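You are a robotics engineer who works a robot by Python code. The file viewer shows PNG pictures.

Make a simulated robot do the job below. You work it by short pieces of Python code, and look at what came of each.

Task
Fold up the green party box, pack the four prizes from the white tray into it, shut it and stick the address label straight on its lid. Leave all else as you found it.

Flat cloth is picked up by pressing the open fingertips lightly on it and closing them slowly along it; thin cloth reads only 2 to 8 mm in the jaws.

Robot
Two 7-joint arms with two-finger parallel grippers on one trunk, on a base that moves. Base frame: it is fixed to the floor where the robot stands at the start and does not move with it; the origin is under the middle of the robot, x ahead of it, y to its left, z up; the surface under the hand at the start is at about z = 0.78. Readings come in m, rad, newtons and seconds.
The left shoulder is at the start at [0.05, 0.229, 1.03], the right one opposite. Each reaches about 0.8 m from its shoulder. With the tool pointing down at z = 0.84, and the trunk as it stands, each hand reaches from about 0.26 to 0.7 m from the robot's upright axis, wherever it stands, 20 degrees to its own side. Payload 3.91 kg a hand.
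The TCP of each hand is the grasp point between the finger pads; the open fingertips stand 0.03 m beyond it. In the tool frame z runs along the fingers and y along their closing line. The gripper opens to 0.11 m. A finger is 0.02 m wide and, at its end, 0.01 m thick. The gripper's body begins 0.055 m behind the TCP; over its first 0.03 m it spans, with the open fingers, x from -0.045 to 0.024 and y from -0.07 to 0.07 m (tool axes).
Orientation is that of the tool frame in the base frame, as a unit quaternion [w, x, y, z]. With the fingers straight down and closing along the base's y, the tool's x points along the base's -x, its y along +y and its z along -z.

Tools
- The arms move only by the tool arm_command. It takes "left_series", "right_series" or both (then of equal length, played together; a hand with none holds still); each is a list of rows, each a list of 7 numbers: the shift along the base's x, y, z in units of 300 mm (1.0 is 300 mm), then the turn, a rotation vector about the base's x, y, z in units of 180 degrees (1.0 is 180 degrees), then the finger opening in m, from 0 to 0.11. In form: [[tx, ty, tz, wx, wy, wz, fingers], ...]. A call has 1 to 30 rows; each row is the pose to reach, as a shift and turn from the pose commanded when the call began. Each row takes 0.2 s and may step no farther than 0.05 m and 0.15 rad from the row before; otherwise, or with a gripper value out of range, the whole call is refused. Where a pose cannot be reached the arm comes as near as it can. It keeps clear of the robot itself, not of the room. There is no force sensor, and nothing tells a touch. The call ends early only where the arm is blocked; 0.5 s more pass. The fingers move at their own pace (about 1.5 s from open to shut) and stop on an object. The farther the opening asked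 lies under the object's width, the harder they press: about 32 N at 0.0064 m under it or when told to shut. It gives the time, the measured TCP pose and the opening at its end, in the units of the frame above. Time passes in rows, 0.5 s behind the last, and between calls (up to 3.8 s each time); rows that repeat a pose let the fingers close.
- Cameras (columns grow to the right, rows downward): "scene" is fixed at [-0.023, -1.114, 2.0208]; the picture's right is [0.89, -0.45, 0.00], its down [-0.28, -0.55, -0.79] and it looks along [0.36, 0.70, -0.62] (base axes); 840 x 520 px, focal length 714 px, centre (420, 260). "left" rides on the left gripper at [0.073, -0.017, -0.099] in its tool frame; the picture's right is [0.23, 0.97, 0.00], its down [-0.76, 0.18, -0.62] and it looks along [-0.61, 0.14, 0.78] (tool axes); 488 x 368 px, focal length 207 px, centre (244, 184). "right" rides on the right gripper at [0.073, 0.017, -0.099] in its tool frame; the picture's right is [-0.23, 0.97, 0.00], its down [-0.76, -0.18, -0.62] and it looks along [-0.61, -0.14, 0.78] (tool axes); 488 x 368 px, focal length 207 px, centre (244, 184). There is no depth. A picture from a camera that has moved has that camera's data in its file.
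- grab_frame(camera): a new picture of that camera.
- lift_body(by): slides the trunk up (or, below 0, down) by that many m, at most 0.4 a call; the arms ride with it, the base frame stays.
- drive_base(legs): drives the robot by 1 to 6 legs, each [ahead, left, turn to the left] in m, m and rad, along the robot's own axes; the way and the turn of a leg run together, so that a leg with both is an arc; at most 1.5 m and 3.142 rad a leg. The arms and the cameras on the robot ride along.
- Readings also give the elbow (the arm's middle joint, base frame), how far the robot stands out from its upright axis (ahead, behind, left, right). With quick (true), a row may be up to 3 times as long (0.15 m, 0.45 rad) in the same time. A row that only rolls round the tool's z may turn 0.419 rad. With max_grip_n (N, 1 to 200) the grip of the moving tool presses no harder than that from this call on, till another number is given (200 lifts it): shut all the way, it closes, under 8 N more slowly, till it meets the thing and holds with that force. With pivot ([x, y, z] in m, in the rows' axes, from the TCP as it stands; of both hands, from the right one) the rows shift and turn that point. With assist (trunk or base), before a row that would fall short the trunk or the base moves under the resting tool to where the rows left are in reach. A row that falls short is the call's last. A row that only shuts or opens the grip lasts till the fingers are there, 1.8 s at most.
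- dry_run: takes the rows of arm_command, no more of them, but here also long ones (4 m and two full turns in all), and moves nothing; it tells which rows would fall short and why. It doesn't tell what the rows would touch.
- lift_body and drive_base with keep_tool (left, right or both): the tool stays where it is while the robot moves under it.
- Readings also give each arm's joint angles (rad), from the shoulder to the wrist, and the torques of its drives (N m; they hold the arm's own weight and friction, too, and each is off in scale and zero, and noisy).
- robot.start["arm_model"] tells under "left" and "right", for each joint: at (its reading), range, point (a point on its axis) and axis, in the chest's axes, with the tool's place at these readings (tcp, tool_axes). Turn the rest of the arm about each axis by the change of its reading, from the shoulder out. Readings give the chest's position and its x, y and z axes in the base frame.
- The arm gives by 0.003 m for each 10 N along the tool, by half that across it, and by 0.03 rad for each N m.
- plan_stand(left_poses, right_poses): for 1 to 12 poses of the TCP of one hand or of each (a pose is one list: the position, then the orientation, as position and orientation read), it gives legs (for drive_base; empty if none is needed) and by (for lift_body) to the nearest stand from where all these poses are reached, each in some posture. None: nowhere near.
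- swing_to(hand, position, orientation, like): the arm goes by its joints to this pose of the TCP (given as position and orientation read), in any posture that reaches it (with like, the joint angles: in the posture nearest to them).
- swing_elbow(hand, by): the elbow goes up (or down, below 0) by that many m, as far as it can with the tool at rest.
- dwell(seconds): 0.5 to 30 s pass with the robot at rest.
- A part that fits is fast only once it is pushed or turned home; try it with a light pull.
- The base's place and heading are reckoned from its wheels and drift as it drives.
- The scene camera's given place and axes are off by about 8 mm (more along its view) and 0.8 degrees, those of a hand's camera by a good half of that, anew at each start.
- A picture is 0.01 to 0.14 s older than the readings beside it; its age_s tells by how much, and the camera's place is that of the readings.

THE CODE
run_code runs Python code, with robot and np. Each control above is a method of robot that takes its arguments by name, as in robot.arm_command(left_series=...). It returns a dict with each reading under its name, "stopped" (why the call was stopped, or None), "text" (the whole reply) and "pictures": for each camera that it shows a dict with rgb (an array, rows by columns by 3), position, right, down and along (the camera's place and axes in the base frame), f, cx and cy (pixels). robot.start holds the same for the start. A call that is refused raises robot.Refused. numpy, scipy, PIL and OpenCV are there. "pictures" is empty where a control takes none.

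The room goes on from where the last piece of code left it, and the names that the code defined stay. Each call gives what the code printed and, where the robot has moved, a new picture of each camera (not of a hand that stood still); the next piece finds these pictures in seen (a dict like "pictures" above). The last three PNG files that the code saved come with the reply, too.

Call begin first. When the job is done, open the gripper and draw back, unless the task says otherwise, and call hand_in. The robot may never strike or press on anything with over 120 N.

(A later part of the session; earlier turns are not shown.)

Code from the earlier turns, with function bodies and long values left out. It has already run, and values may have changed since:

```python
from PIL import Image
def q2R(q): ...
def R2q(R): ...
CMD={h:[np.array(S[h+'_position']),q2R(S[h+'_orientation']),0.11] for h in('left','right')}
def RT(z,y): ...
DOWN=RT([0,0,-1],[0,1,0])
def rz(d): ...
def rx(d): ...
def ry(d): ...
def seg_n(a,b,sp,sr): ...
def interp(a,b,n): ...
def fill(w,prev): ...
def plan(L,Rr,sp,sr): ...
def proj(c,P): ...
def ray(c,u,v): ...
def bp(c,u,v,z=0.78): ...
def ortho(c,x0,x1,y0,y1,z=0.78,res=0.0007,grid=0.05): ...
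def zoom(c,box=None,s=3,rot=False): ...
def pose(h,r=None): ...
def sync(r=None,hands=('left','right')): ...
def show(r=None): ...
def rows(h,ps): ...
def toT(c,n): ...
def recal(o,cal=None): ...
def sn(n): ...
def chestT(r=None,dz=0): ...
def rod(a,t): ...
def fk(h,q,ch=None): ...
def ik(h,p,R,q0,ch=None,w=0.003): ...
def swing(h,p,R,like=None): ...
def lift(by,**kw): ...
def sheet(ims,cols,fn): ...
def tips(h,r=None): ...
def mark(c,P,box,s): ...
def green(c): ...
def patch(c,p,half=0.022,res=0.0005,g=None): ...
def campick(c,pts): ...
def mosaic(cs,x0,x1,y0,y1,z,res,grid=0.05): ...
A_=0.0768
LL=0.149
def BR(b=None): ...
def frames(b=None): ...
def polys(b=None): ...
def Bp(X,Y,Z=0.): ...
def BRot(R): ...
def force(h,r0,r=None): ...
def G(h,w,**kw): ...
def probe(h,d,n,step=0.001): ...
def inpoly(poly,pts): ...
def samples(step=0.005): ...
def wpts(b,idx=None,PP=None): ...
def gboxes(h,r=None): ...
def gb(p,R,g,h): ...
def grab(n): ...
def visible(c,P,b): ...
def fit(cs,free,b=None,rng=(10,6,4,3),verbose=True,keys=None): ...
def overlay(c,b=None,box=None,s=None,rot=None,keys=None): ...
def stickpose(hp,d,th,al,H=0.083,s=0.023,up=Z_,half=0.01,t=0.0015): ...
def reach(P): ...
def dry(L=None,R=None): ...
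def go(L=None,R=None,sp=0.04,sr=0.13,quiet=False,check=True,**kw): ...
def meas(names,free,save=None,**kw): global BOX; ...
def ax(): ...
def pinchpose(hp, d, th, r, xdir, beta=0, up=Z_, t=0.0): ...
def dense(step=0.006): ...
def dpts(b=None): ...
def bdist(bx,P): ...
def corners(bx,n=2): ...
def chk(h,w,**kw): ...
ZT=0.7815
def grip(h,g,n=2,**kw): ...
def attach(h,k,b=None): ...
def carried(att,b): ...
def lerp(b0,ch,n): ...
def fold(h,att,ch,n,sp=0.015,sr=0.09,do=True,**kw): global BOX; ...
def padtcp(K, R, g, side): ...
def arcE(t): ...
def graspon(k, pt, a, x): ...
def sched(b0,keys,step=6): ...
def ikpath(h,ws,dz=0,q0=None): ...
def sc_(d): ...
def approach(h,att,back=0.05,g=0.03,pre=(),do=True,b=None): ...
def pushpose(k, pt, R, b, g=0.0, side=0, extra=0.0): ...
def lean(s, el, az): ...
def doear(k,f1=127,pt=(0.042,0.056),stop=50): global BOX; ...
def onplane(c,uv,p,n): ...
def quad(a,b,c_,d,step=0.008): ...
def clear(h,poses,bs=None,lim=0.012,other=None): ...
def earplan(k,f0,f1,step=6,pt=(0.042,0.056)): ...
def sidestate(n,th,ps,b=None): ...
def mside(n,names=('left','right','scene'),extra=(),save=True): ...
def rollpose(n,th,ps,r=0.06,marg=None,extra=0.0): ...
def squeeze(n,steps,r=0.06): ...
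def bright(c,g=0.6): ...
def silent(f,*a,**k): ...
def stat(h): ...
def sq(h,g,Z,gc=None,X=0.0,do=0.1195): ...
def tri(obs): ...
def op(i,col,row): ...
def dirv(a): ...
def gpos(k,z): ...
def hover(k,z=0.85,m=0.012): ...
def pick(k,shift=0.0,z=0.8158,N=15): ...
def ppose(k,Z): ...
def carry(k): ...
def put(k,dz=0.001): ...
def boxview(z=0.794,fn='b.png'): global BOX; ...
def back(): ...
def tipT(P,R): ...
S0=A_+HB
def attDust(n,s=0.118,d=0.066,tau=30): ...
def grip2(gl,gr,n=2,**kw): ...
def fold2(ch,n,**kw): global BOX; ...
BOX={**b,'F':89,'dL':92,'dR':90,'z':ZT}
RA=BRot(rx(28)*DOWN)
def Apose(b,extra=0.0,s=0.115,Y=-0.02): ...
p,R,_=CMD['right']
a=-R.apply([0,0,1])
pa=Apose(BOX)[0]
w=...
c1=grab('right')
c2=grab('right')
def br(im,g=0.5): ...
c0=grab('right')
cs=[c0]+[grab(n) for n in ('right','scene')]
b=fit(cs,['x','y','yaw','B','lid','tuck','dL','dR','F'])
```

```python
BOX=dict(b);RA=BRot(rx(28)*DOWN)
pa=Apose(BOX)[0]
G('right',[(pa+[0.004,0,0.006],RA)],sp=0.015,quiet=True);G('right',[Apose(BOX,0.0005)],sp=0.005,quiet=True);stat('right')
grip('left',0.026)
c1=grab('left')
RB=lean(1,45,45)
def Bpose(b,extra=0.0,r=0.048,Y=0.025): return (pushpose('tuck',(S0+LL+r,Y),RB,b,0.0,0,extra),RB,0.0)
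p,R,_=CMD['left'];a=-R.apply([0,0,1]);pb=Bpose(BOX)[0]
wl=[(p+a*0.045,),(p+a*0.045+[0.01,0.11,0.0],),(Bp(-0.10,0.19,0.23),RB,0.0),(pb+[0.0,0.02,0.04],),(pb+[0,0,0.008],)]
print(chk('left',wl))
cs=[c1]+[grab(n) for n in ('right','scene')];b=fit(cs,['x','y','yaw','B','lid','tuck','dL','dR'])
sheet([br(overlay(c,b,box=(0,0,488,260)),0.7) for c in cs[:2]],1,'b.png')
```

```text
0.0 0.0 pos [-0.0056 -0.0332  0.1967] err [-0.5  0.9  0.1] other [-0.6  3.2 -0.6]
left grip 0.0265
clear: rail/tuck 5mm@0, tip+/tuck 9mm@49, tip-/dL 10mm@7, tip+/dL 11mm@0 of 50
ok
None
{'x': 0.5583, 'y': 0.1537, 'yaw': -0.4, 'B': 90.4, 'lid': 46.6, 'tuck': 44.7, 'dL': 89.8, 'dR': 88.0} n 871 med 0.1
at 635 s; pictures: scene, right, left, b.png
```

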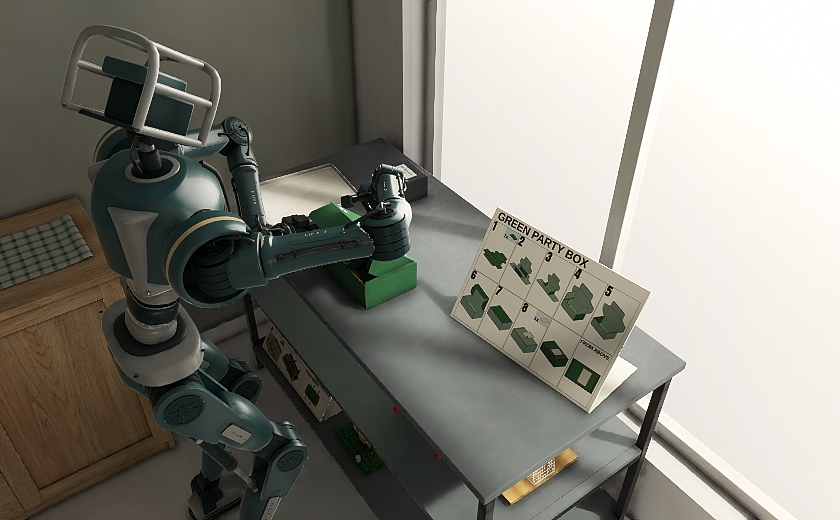

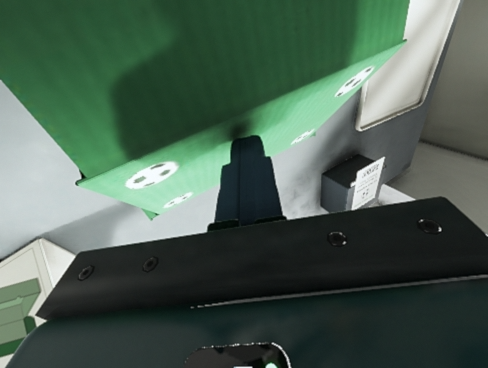

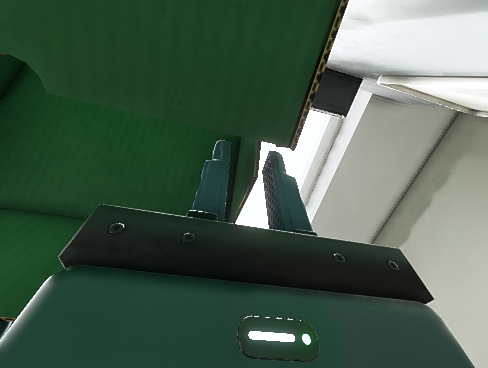

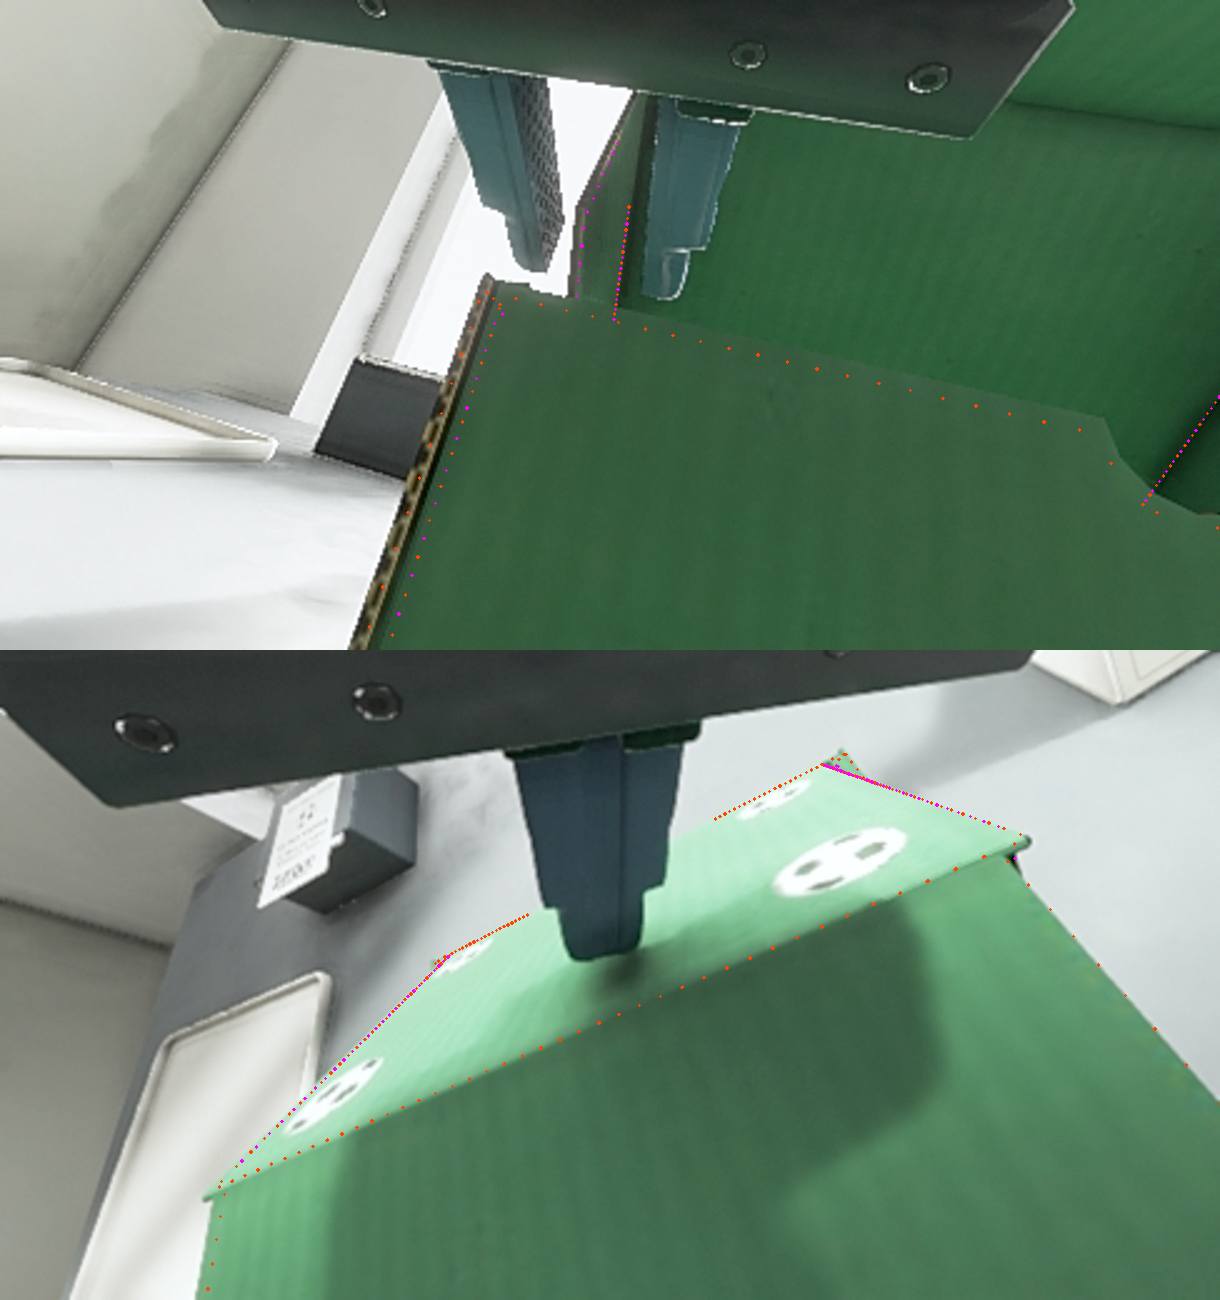

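```python
G('left',wl[:1],sp=0.012,quiet=True);G('left',wl[1:3],sp=0.025,quiet=True)
c0=grab('left')
G('left',wl[3:4],sp=0.025)
cs=[c0]+[grab(n) for n in ('left','right','scene')];b=fit(cs,['x','y','yaw','B','lid','tuck','dL','dR','F'])
overlay(cs[3],b,box=(240,110,520,370)).save('a.png'); sheet([br(overlay(c,b,box=(0,0,488,260)),0.7) for c in cs[:2]],1,'b.png')
```

```text
L [0.4594 0.2166 1.0331] z [ 0.5  -0.5  -0.71] y [-0.5   0.51 -0.71] g 0.0 err [0.2 1.6 0.2] [ 0.1 -0.1  0.3] elb [0.32 0.61 1.18] q [ 1.54  0.89 -1.6   2.37  0.94 -0.98  2.45]
R [0.5538 0.1206 0.9787] z [ 0.01  0.47 -0.88] y [0.01 0.88 0.47] g 0.0 err [-0.5  0.9  0.6] [-0.   0.   0.1] elb [ 0.39 -0.21  1.21] q [ 1.7   0.5  -1.87  1.57  1.99 -0.93  0.91]
t 642.2 chest z 1.183
{'x': 0.5548, 'y': 0.1537, 'yaw': -0.3, 'B': 88.0, 'lid': 49.3, 'tuck': 49.7, 'dL': 91.5, 'dR': 89.0, 'F': 91.0} n 1604 med 0.49
at 642 s; pictures: scene, left, a.png, b.png
```

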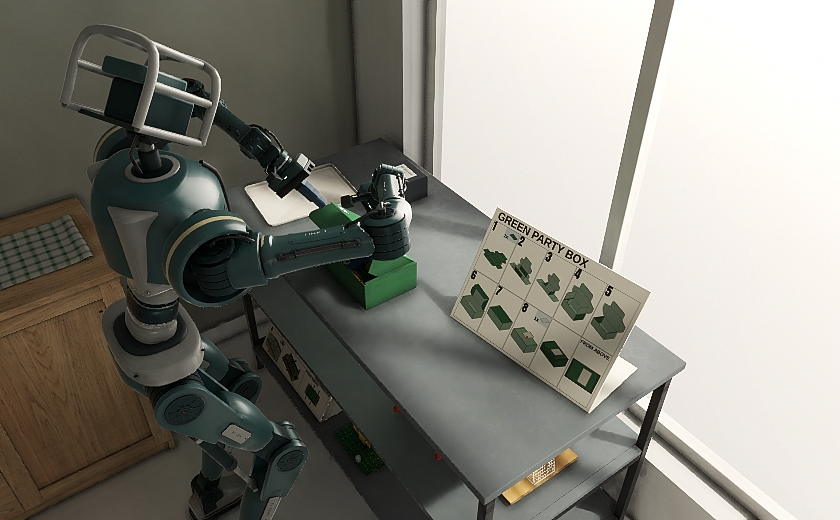

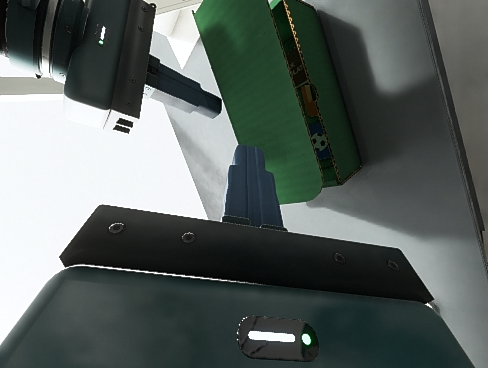

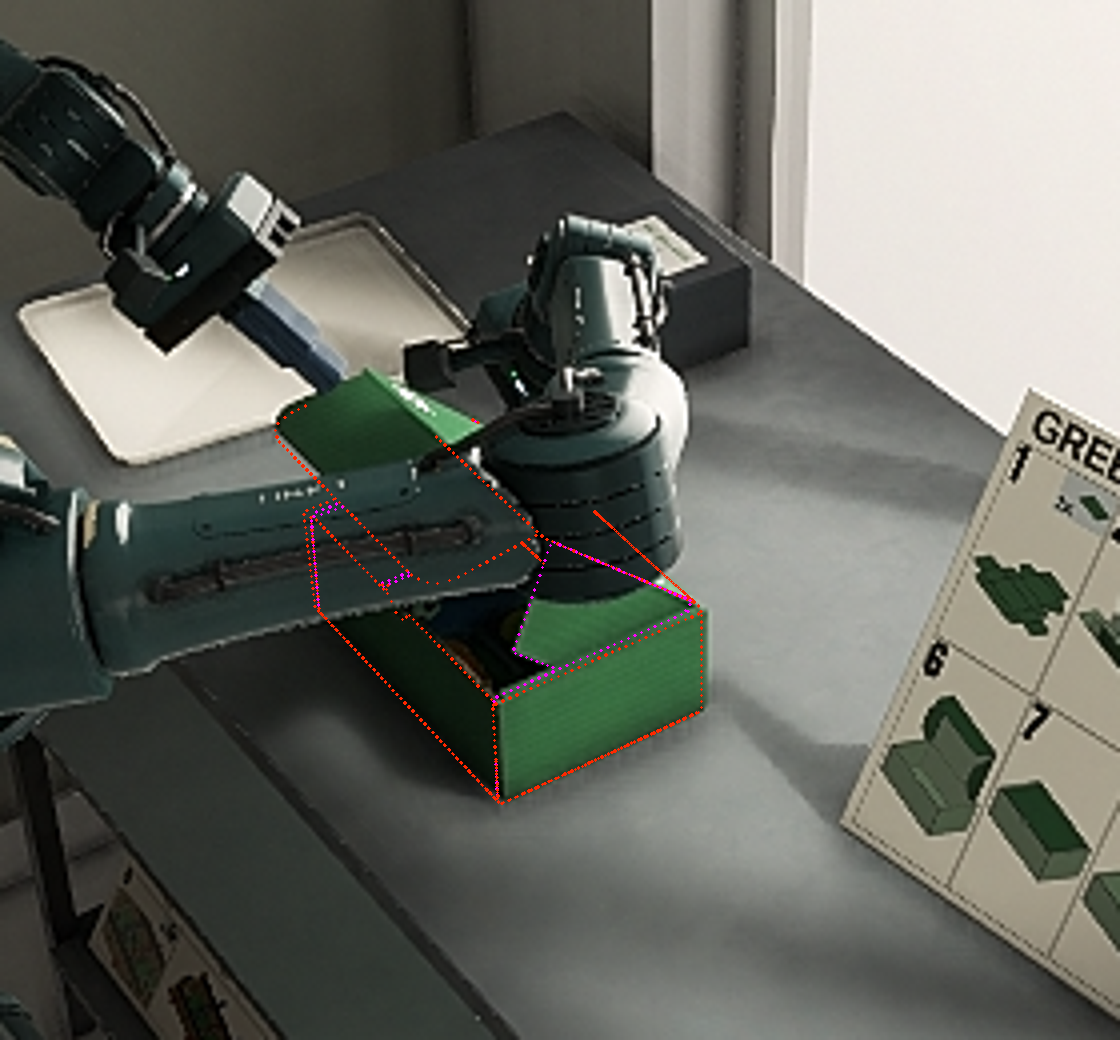

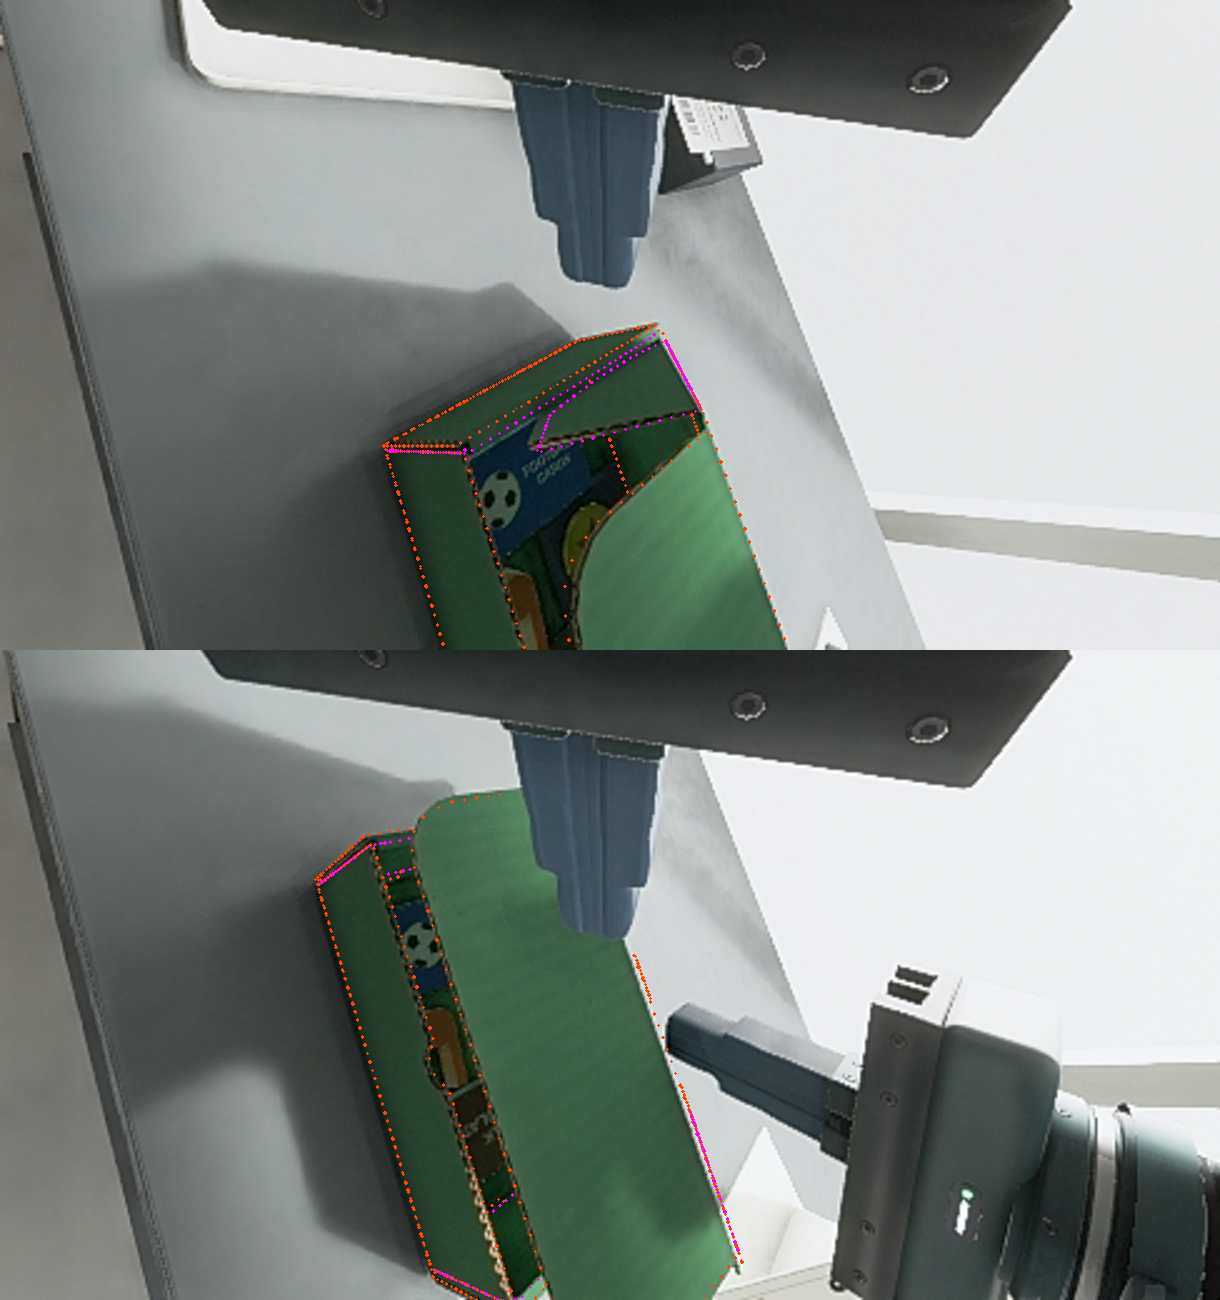

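```python
BOX.update(x=0.557,y=0.1537,yaw=-0.4,B=90.5,lid=46.7,tuck=48,dL=89,dR=89,F=90)
def both(keys,step=5,ea=0.001,eb=0.0,do=True,**kw):
    global BOX
    bs=sched(BOX,keys,step);wl=[Bpose(b,eb,**kw) for b in bs];wr=[Apose(b,ea) for b in bs]
    clear('left',wl,bs,other=wr);clear('right',wr,bs,other=wl)
    if not dry(L=wl,R=wr) and do: go(L=wl,R=wr,sp=0.008);BOX=bs[-1]
def tipinfo(b):
    M,t=frames(b)['tuck'];P=M@np.array([S0+LL+0.078,0,0])+t;M,t=frames(b)['F'];Q=M@np.array([-A_-0.083,0,0])+t
    print('alpha %.1f  tuck tip rel. front wall top: dX %.1f dZ %.1f mm'%(180-b['B']-b['lid'],(P-Q)[0]*1000,(P-Q)[2]*1000))
def look(names=('left','right','scene'),free=('x','y','yaw','B','lid','tuck','F')):
    cs=[grab(n) for n in names];b=fit(cs,list(free));tipinfo(b)
    b1=fit(cs[:1],['x','y','B','lid','tuck'],b=b);tipinfo(b1)
    overlay(cs[-1],b,box=(240,110,520,370)).save('a.png'); sheet([br(overlay(c,b,box=(0,0,488,260)),0.7) for c in cs[:2]],1,'b.png');return b
G('left',[(Bpose(BOX)[0]+[0,0,0.008],)],sp=0.015,quiet=True)
G('left',[Bpose(BOX)],sp=0.006,quiet=True)
both([dict(tuck=90,lid=49)])
b=look()
```

```text
clear: tip+/tuck 1mm@8, tip-/tuck 2mm@8 of 9
clear: tip-/lid 2mm@0, tip+/lid 4mm@0 of 9
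ok
L [0.4687 0.1959 0.9518] z [ 0.49 -0.51 -0.71] y [-0.49  0.51 -0.71] g 0.0 err [ 0.6  1.5 -0.2] [-0.   0.   0.1] elb [0.34 0.58 1.14] q [ 1.4   0.78 -1.77  2.26  0.61 -0.87  2.58]
R [0.5522 0.1204 0.9768] z [ 0.01  0.47 -0.88] y [0.01 0.88 0.47] g 0.0 err [0.  0.7 2.1] [-0.  -0.1  0.2] elb [ 0.39 -0.21  1.22] q [ 1.69  0.5  -1.88  1.58  1.98 -0.91  0.92]
t 646.2 chest z 1.1862
{'x': 0.5646, 'y': 0.1516, 'yaw': -1.4, 'B': 91.9, 'lid': 51.5, 'tuck': 78.0, 'F': 88.8} n 1032 med 0.16
alpha 36.6  tuck tip rel. front wall top: dX -25.6 dZ 38.2 mm
{'x': 0.5649, 'y': 0.152, 'B': 89.8, 'lid': 54.3, 'tuck': 65.5} n 289 med 0.04
alpha 35.9  tuck tip rel. front wall top: dX -32.8 dZ 49.9 mm
at 646 s; pictures: scene, left, a.png, b.png
```

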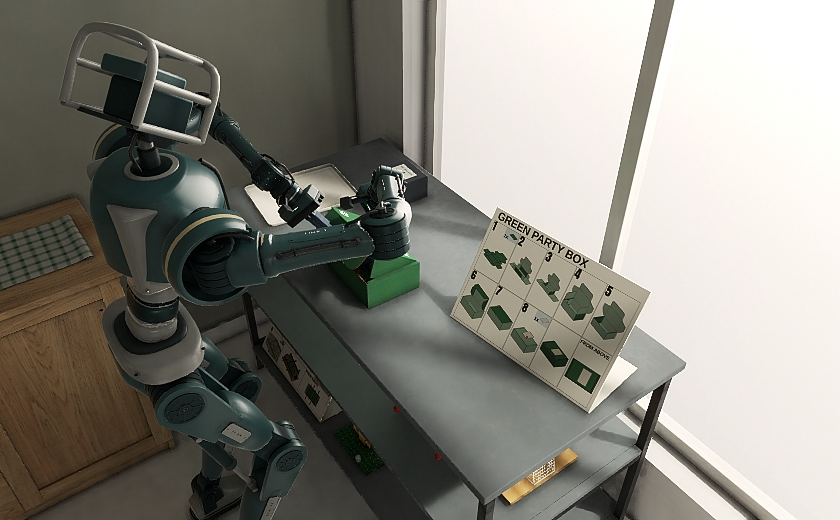

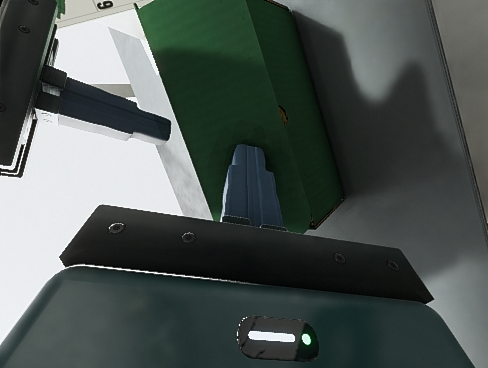

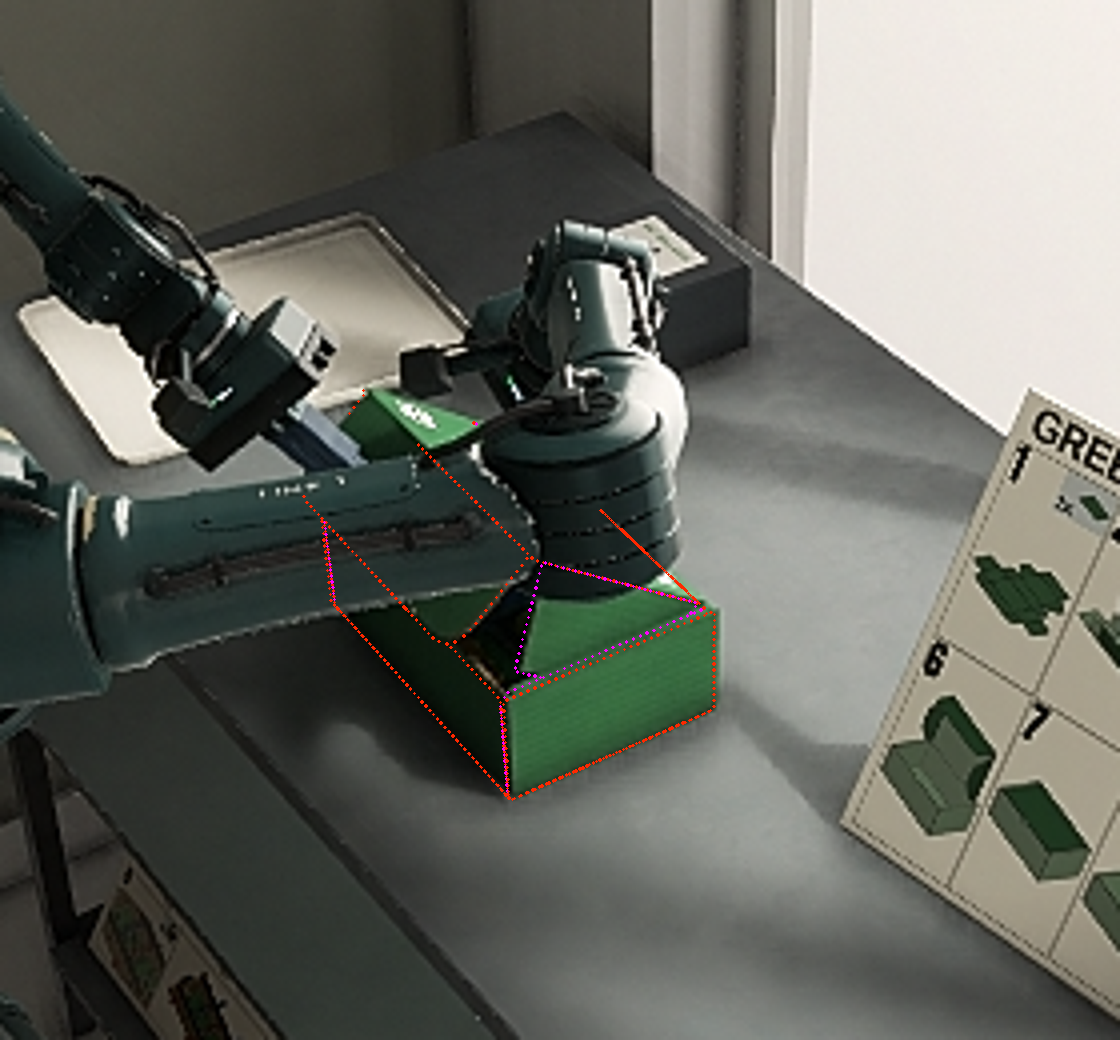

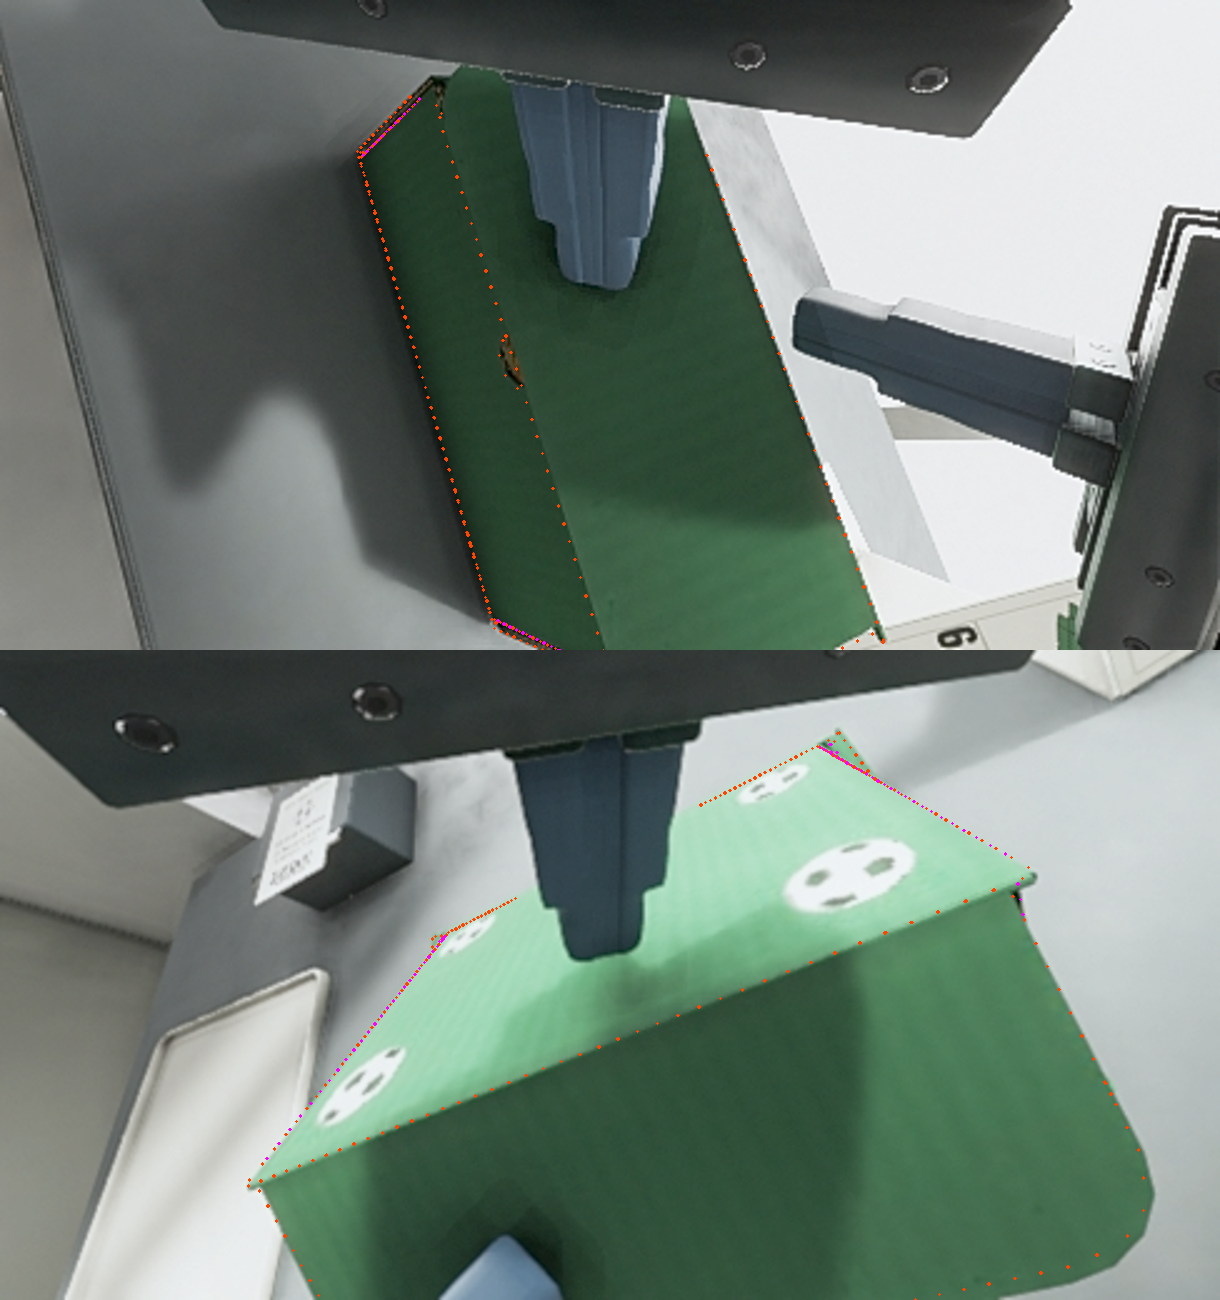

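```python
BOX={**b,'dL':89,'dR':89}
def contact(h,k,b):
    p,R=pose(h);M,t=frames(b)[k];c=M.T@(p+R.apply([0,0,0.030])-t);n=-M[:,2];Rm=R.as_matrix()
    gap=-c[2]-0.0015-0.01*abs(n@Rm[:,0])-0.01*abs(n@Rm[:,1]);return c[0]-S0,c[1],gap
print('B',np.round(contact('left','tuck',BOX),4),'A',np.round(contact('right','lid',BOX),4))
def Apose(b,extra=0.0,s=0.11,Y=0.015): return (pushpose('lid',(S0+s,Y),RA,b,0.0,0,extra),RA,0.0)
pa=Apose(BOX)[0];w=[(pa+[0.003,0,0.005],),(pa,)]
if not chk('right',w):
    G('right',w,sp=0.008,quiet=True)
    print('A',np.round(contact('right','lid',BOX),4))
    b=look();print('B',np.round(contact('left','tuck',b),4),'A',np.round(contact('right','lid',b),4))
```

```text
B [ 0.1917  0.0271 -0.0019] A [ 0.1195 -0.0175  0.0059]
clear: tip-/lid 2mm@4, tip+/lid 5mm@4 of 5
ok
A [ 0.11    0.015  -0.0008]
{'x': 0.5654, 'y': 0.1518, 'yaw': -1.4, 'B': 90.4, 'lid': 53.7, 'tuck': 76.9, 'F': 89.0} n 972 med 0.04
alpha 35.9  tuck tip rel. front wall top: dX -25.1 dZ 37.2 mm
{'x': 0.5652, 'y': 0.1525, 'B': 91.2, 'lid': 52.5, 'tuck': 79.9} n 255 med 0.04
alpha 36.2  tuck tip rel. front wall top: dX -23.4 dZ 35.2 mm
B [ 0.1921  0.0275 -0.0004] A [ 0.1123  0.0149 -0.0013]
at 648 s; pictures: scene, right, a.png, b.png
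```

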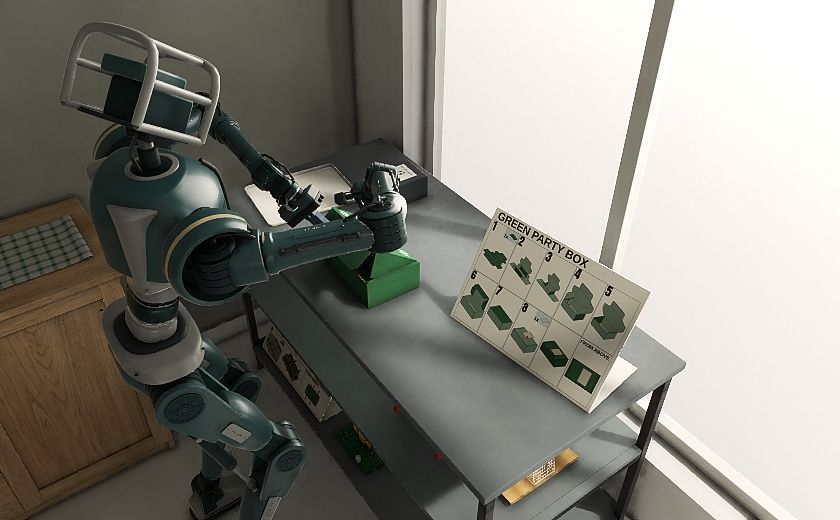

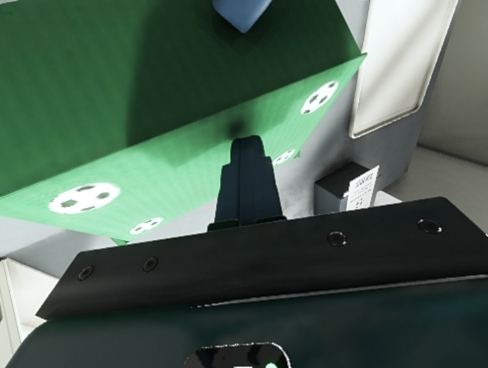

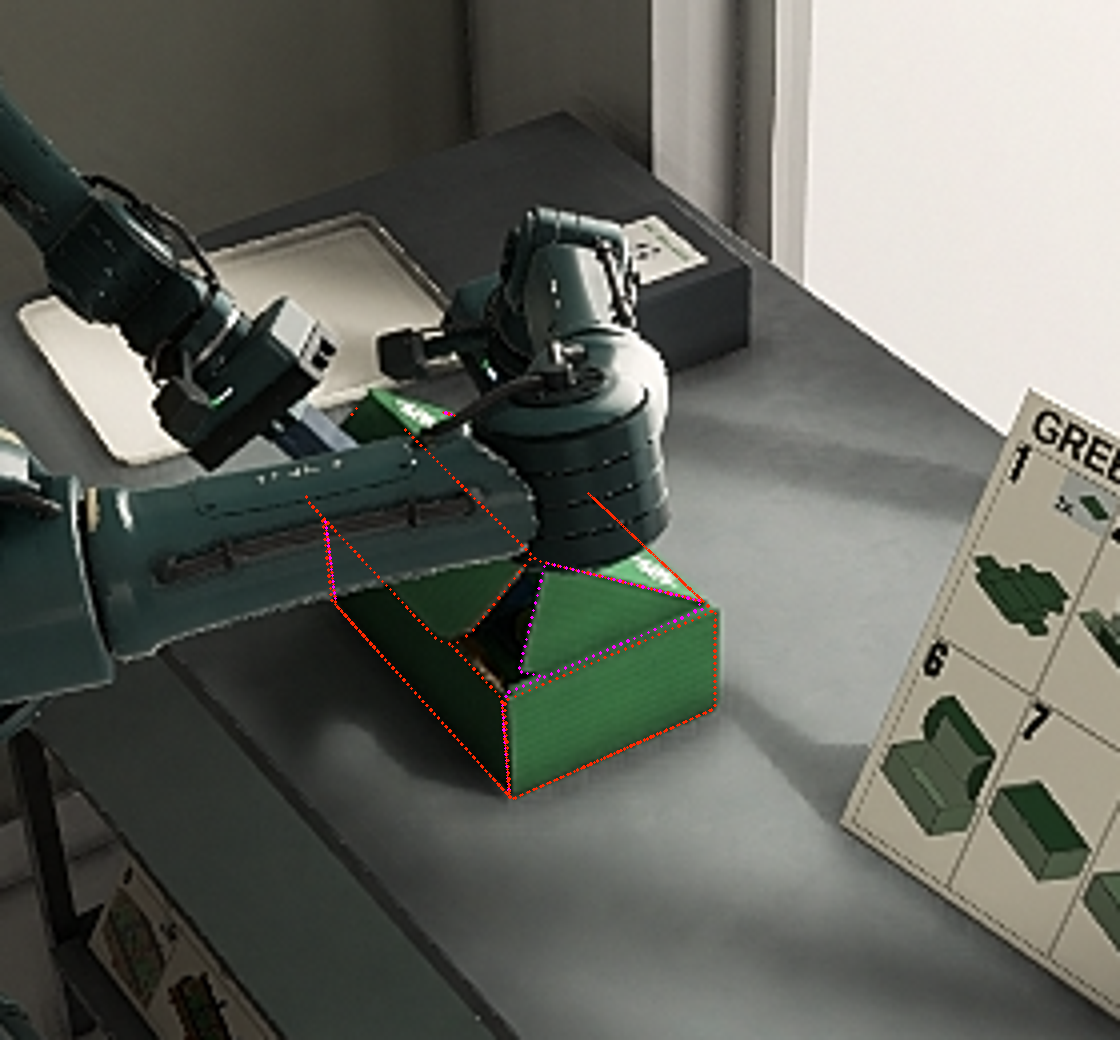

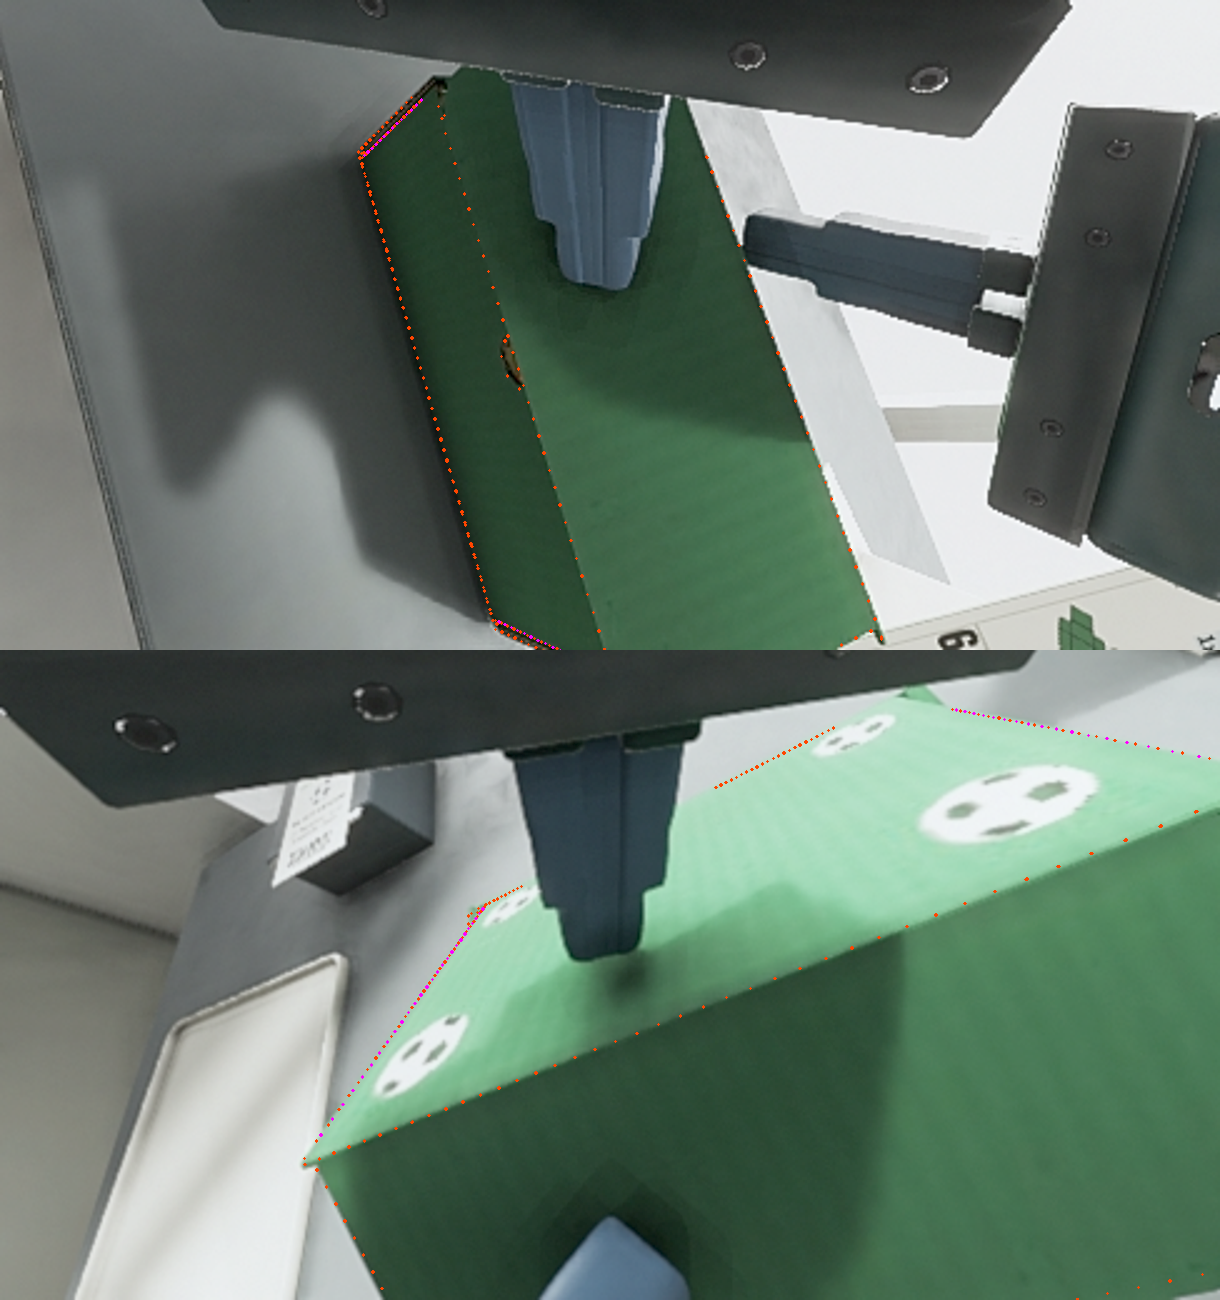

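```python
BOX={**b,'dL':89,'dR':89}
G('right',[(CMD['right'][0]+[-0.001,0,-0.0012],)],quiet=True)
bs=sched(BOX,[dict(tuck=100)],5);w=[Bpose(x,0.0005,r=0.043,Y=0.026) for x in bs]
clear('left',w,bs,other=CMD['right']);G('left',w,sp=0.006);BOX=bs[-1]
b=look();print('B',np.round(contact('left','tuck',b),4),'A',np.round(contact('right','lid',b),4))
```

```text
clear: tip-/tuck 0mm@2, tip+/tuck 1mm@1 of 5
L [0.4787 0.197  0.9395] z [ 0.49 -0.51 -0.71] y [-0.49  0.51 -0.71] g 0.0 err [-1.5  2.4  0.3] [-0.   0.   0.1] elb [0.34 0.58 1.14] q [ 1.37  0.77 -1.78  2.2   0.6  -0.84  2.56]
R [0.5566 0.1549 0.967 ] z [ 0.01  0.47 -0.88] y [0.01 0.88 0.47] g 0.0 err [0.4 2.2 1.7] [-0.   0.   0.1] elb [ 0.4  -0.18  1.21] q [ 1.66  0.4  -1.87  1.5   1.96 -0.9   0.95]
t 649.5 chest z 1.1862
{'x': 0.579, 'y': 0.1496, 'yaw': -4.0, 'B': 89.6, 'lid': 59.2, 'tuck': 73.9, 'F': 88.3} n 955 med 0.15
alpha 31.2  tuck tip rel. front wall top: dX -28.0 dZ 25.5 mm
{'x': 0.5793, 'y': 0.1491, 'B': 90.7, 'lid': 57.9, 'tuck': 51.3} n 221 med 0.02
alpha 31.3  tuck tip rel. front wall top: dX -45.5 dZ 52.0 mm
B [ 0.1932  0.0263 -0.0002] A [0.1252 0.0178 0.0014]
at 650 s; pictures: scene, left, a.png, b.png
```

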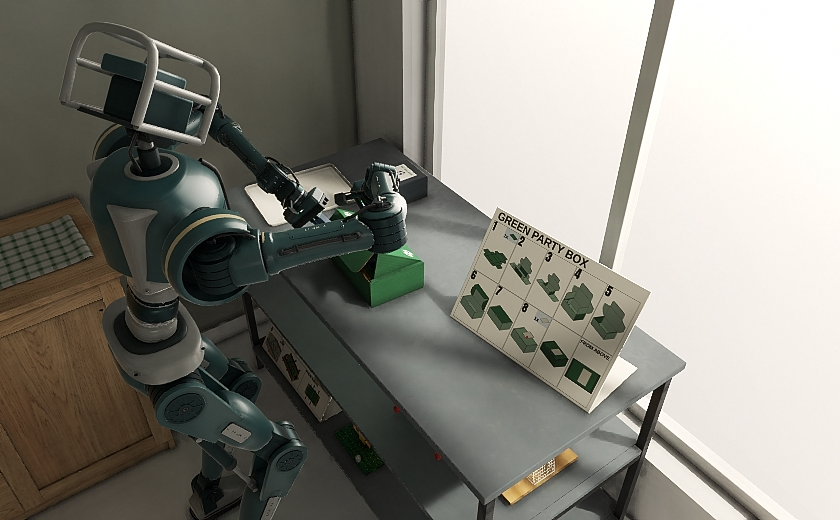

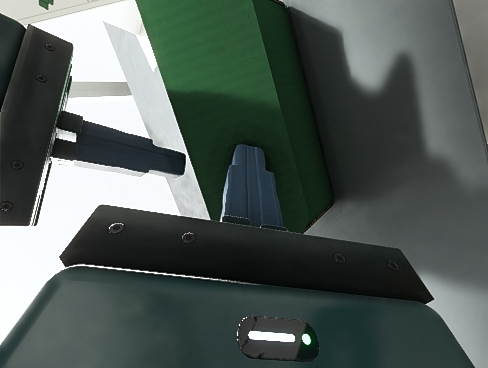

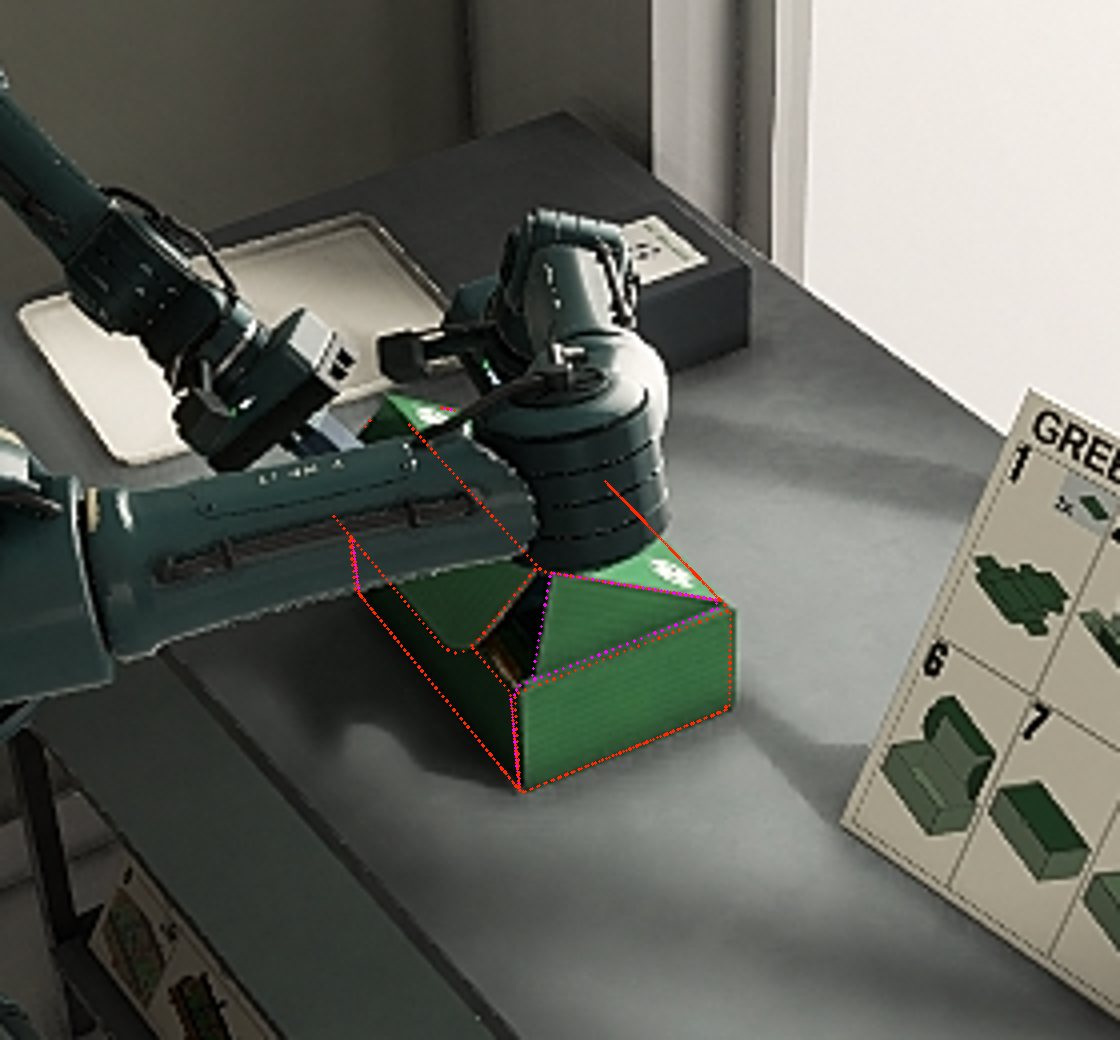

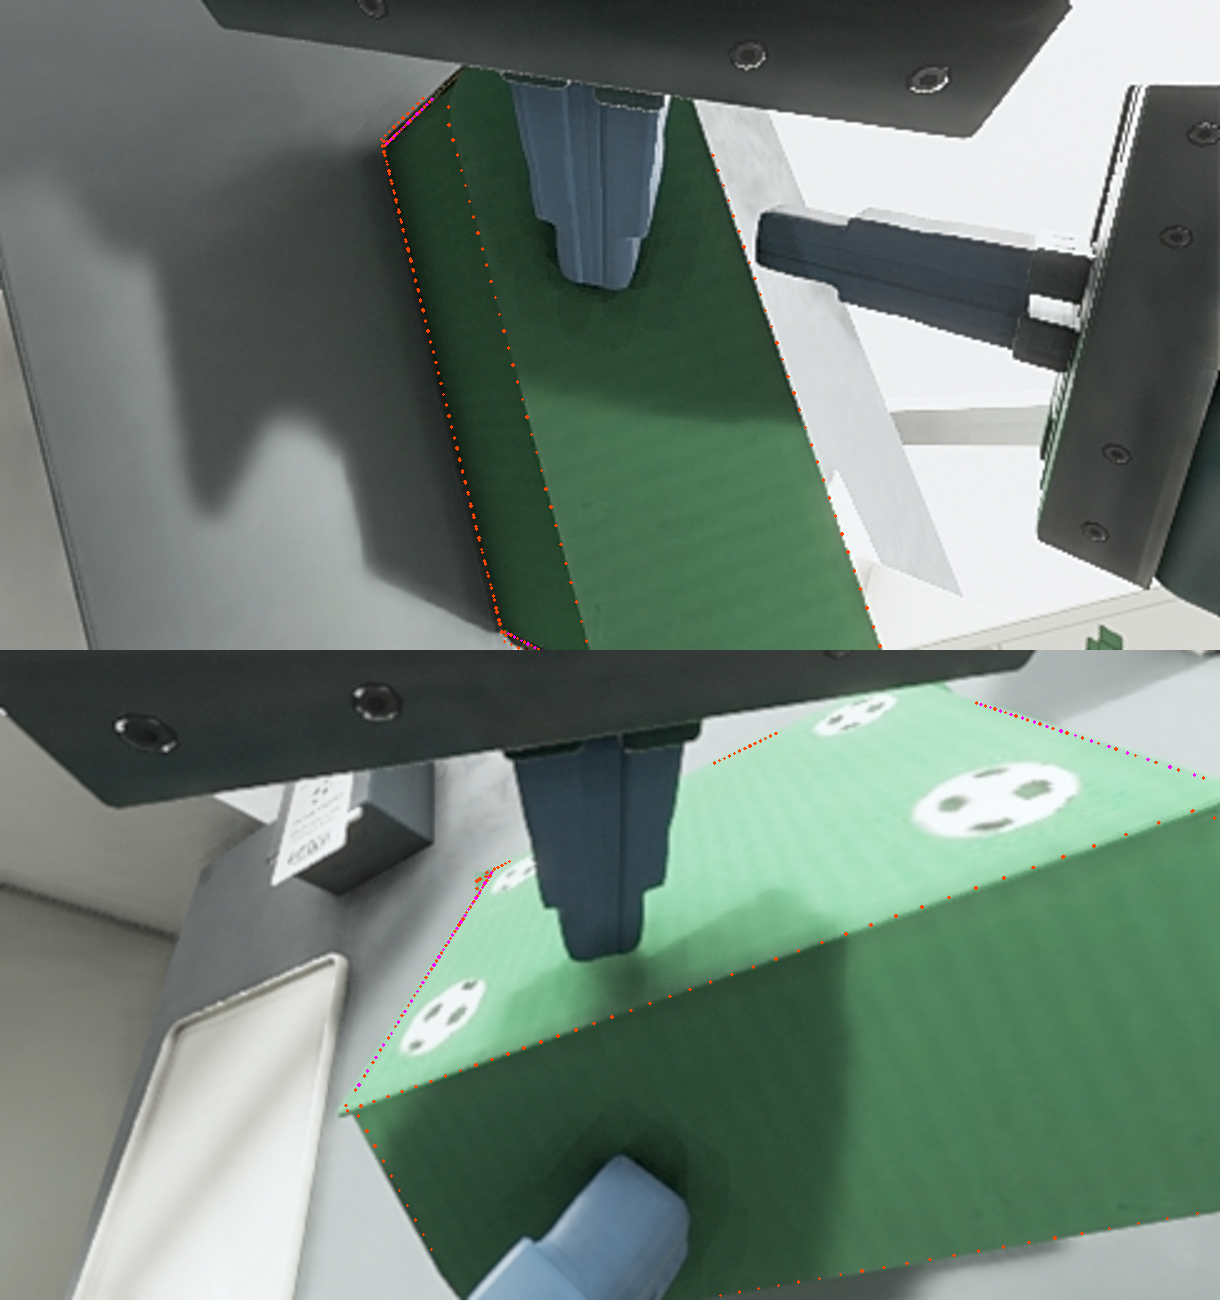

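```python
BOX={**b,'dL':89,'dR':89}
RS=BRot(rx(15)*DOWN)
ps=Bp(A_+0.0115,0.02-0.008,0.083)
ex,ey=ax()
w=[(CMD['right'][0]+[0.01,-0.005,0.025],),(ps+ex*0.012+[0,0,0.07],RS,0.08),(ps+ex*0.01,),(ps+ex*0.002,)]
clear('right',[(ps,RS,0.08)],{**BOX,'lid':52},lim=0.02)
if not chk('right',w):
    G('right',w[:3],sp=0.02,quiet=True);G('right',w[3:],sp=0.004)
    b=look();print('B',np.round(contact('left','tuck',b),4))
```

```text
clear: tip+/lid 1mm@0, fin-/B 1mm@0, fin-/lid 1mm@0, tip+/B 1mm@0, tip-/B 1mm@0, fin+/lid 8mm@0, fin+/B 9mm@0, tip-/lid 11mm@0, cam/lid 13mm@0, rail/lid 18mm@0 of 1
clear: fin-/lid 3mm@24, tip+/lid 3mm@24, fin-/B 3mm@24, tip+/B 3mm@24, tip-/B 3mm@24, fin+/lid 9mm@24, fin+/B 10mm@24, tip-/lid 10mm@0 of 25
ok
L [0.4792 0.1975 0.9391] z [ 0.49 -0.5  -0.71] y [-0.5   0.5  -0.71] g 0.0 err [-1.   2.8 -0.1] [0.1 0.2 0.3] elb [0.34 0.58 1.14] q [ 1.37  0.77 -1.77  2.2   0.61 -0.84  2.56]
R [0.6719 0.155  0.8635] z [ 0.03  0.26 -0.97] y [0.06 0.96 0.26] g 0.0795 err [ 2.  -0.3 -1. ] [-0.1 -0.6  0.1] elb [ 0.41 -0.03  1.13] q [ 1.4  -0.1  -1.87  0.46  1.98 -1.14  0.54]
t 653.6 chest z 1.1863
{'x': 0.5816, 'y': 0.1483, 'yaw': -4.4, 'B': 90.4, 'lid': 59.1, 'tuck': 74.4, 'F': 89.9} n 931 med 0.05
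alpha 30.5  tuck tip rel. front wall top: dX -31.4 dZ 22.4 mm
{'x': 0.5814, 'y': 0.1489, 'B': 89.0, 'lid': 60.9, 'tuck': 71.7} n 230 med 0.03
alpha 30.0  tuck tip rel. front wall top: dX -32.0 dZ 23.8 mm
B [0.1923 0.0273 0.002 ]
at 654 s; pictures: scene, right, a.png, b.png
```

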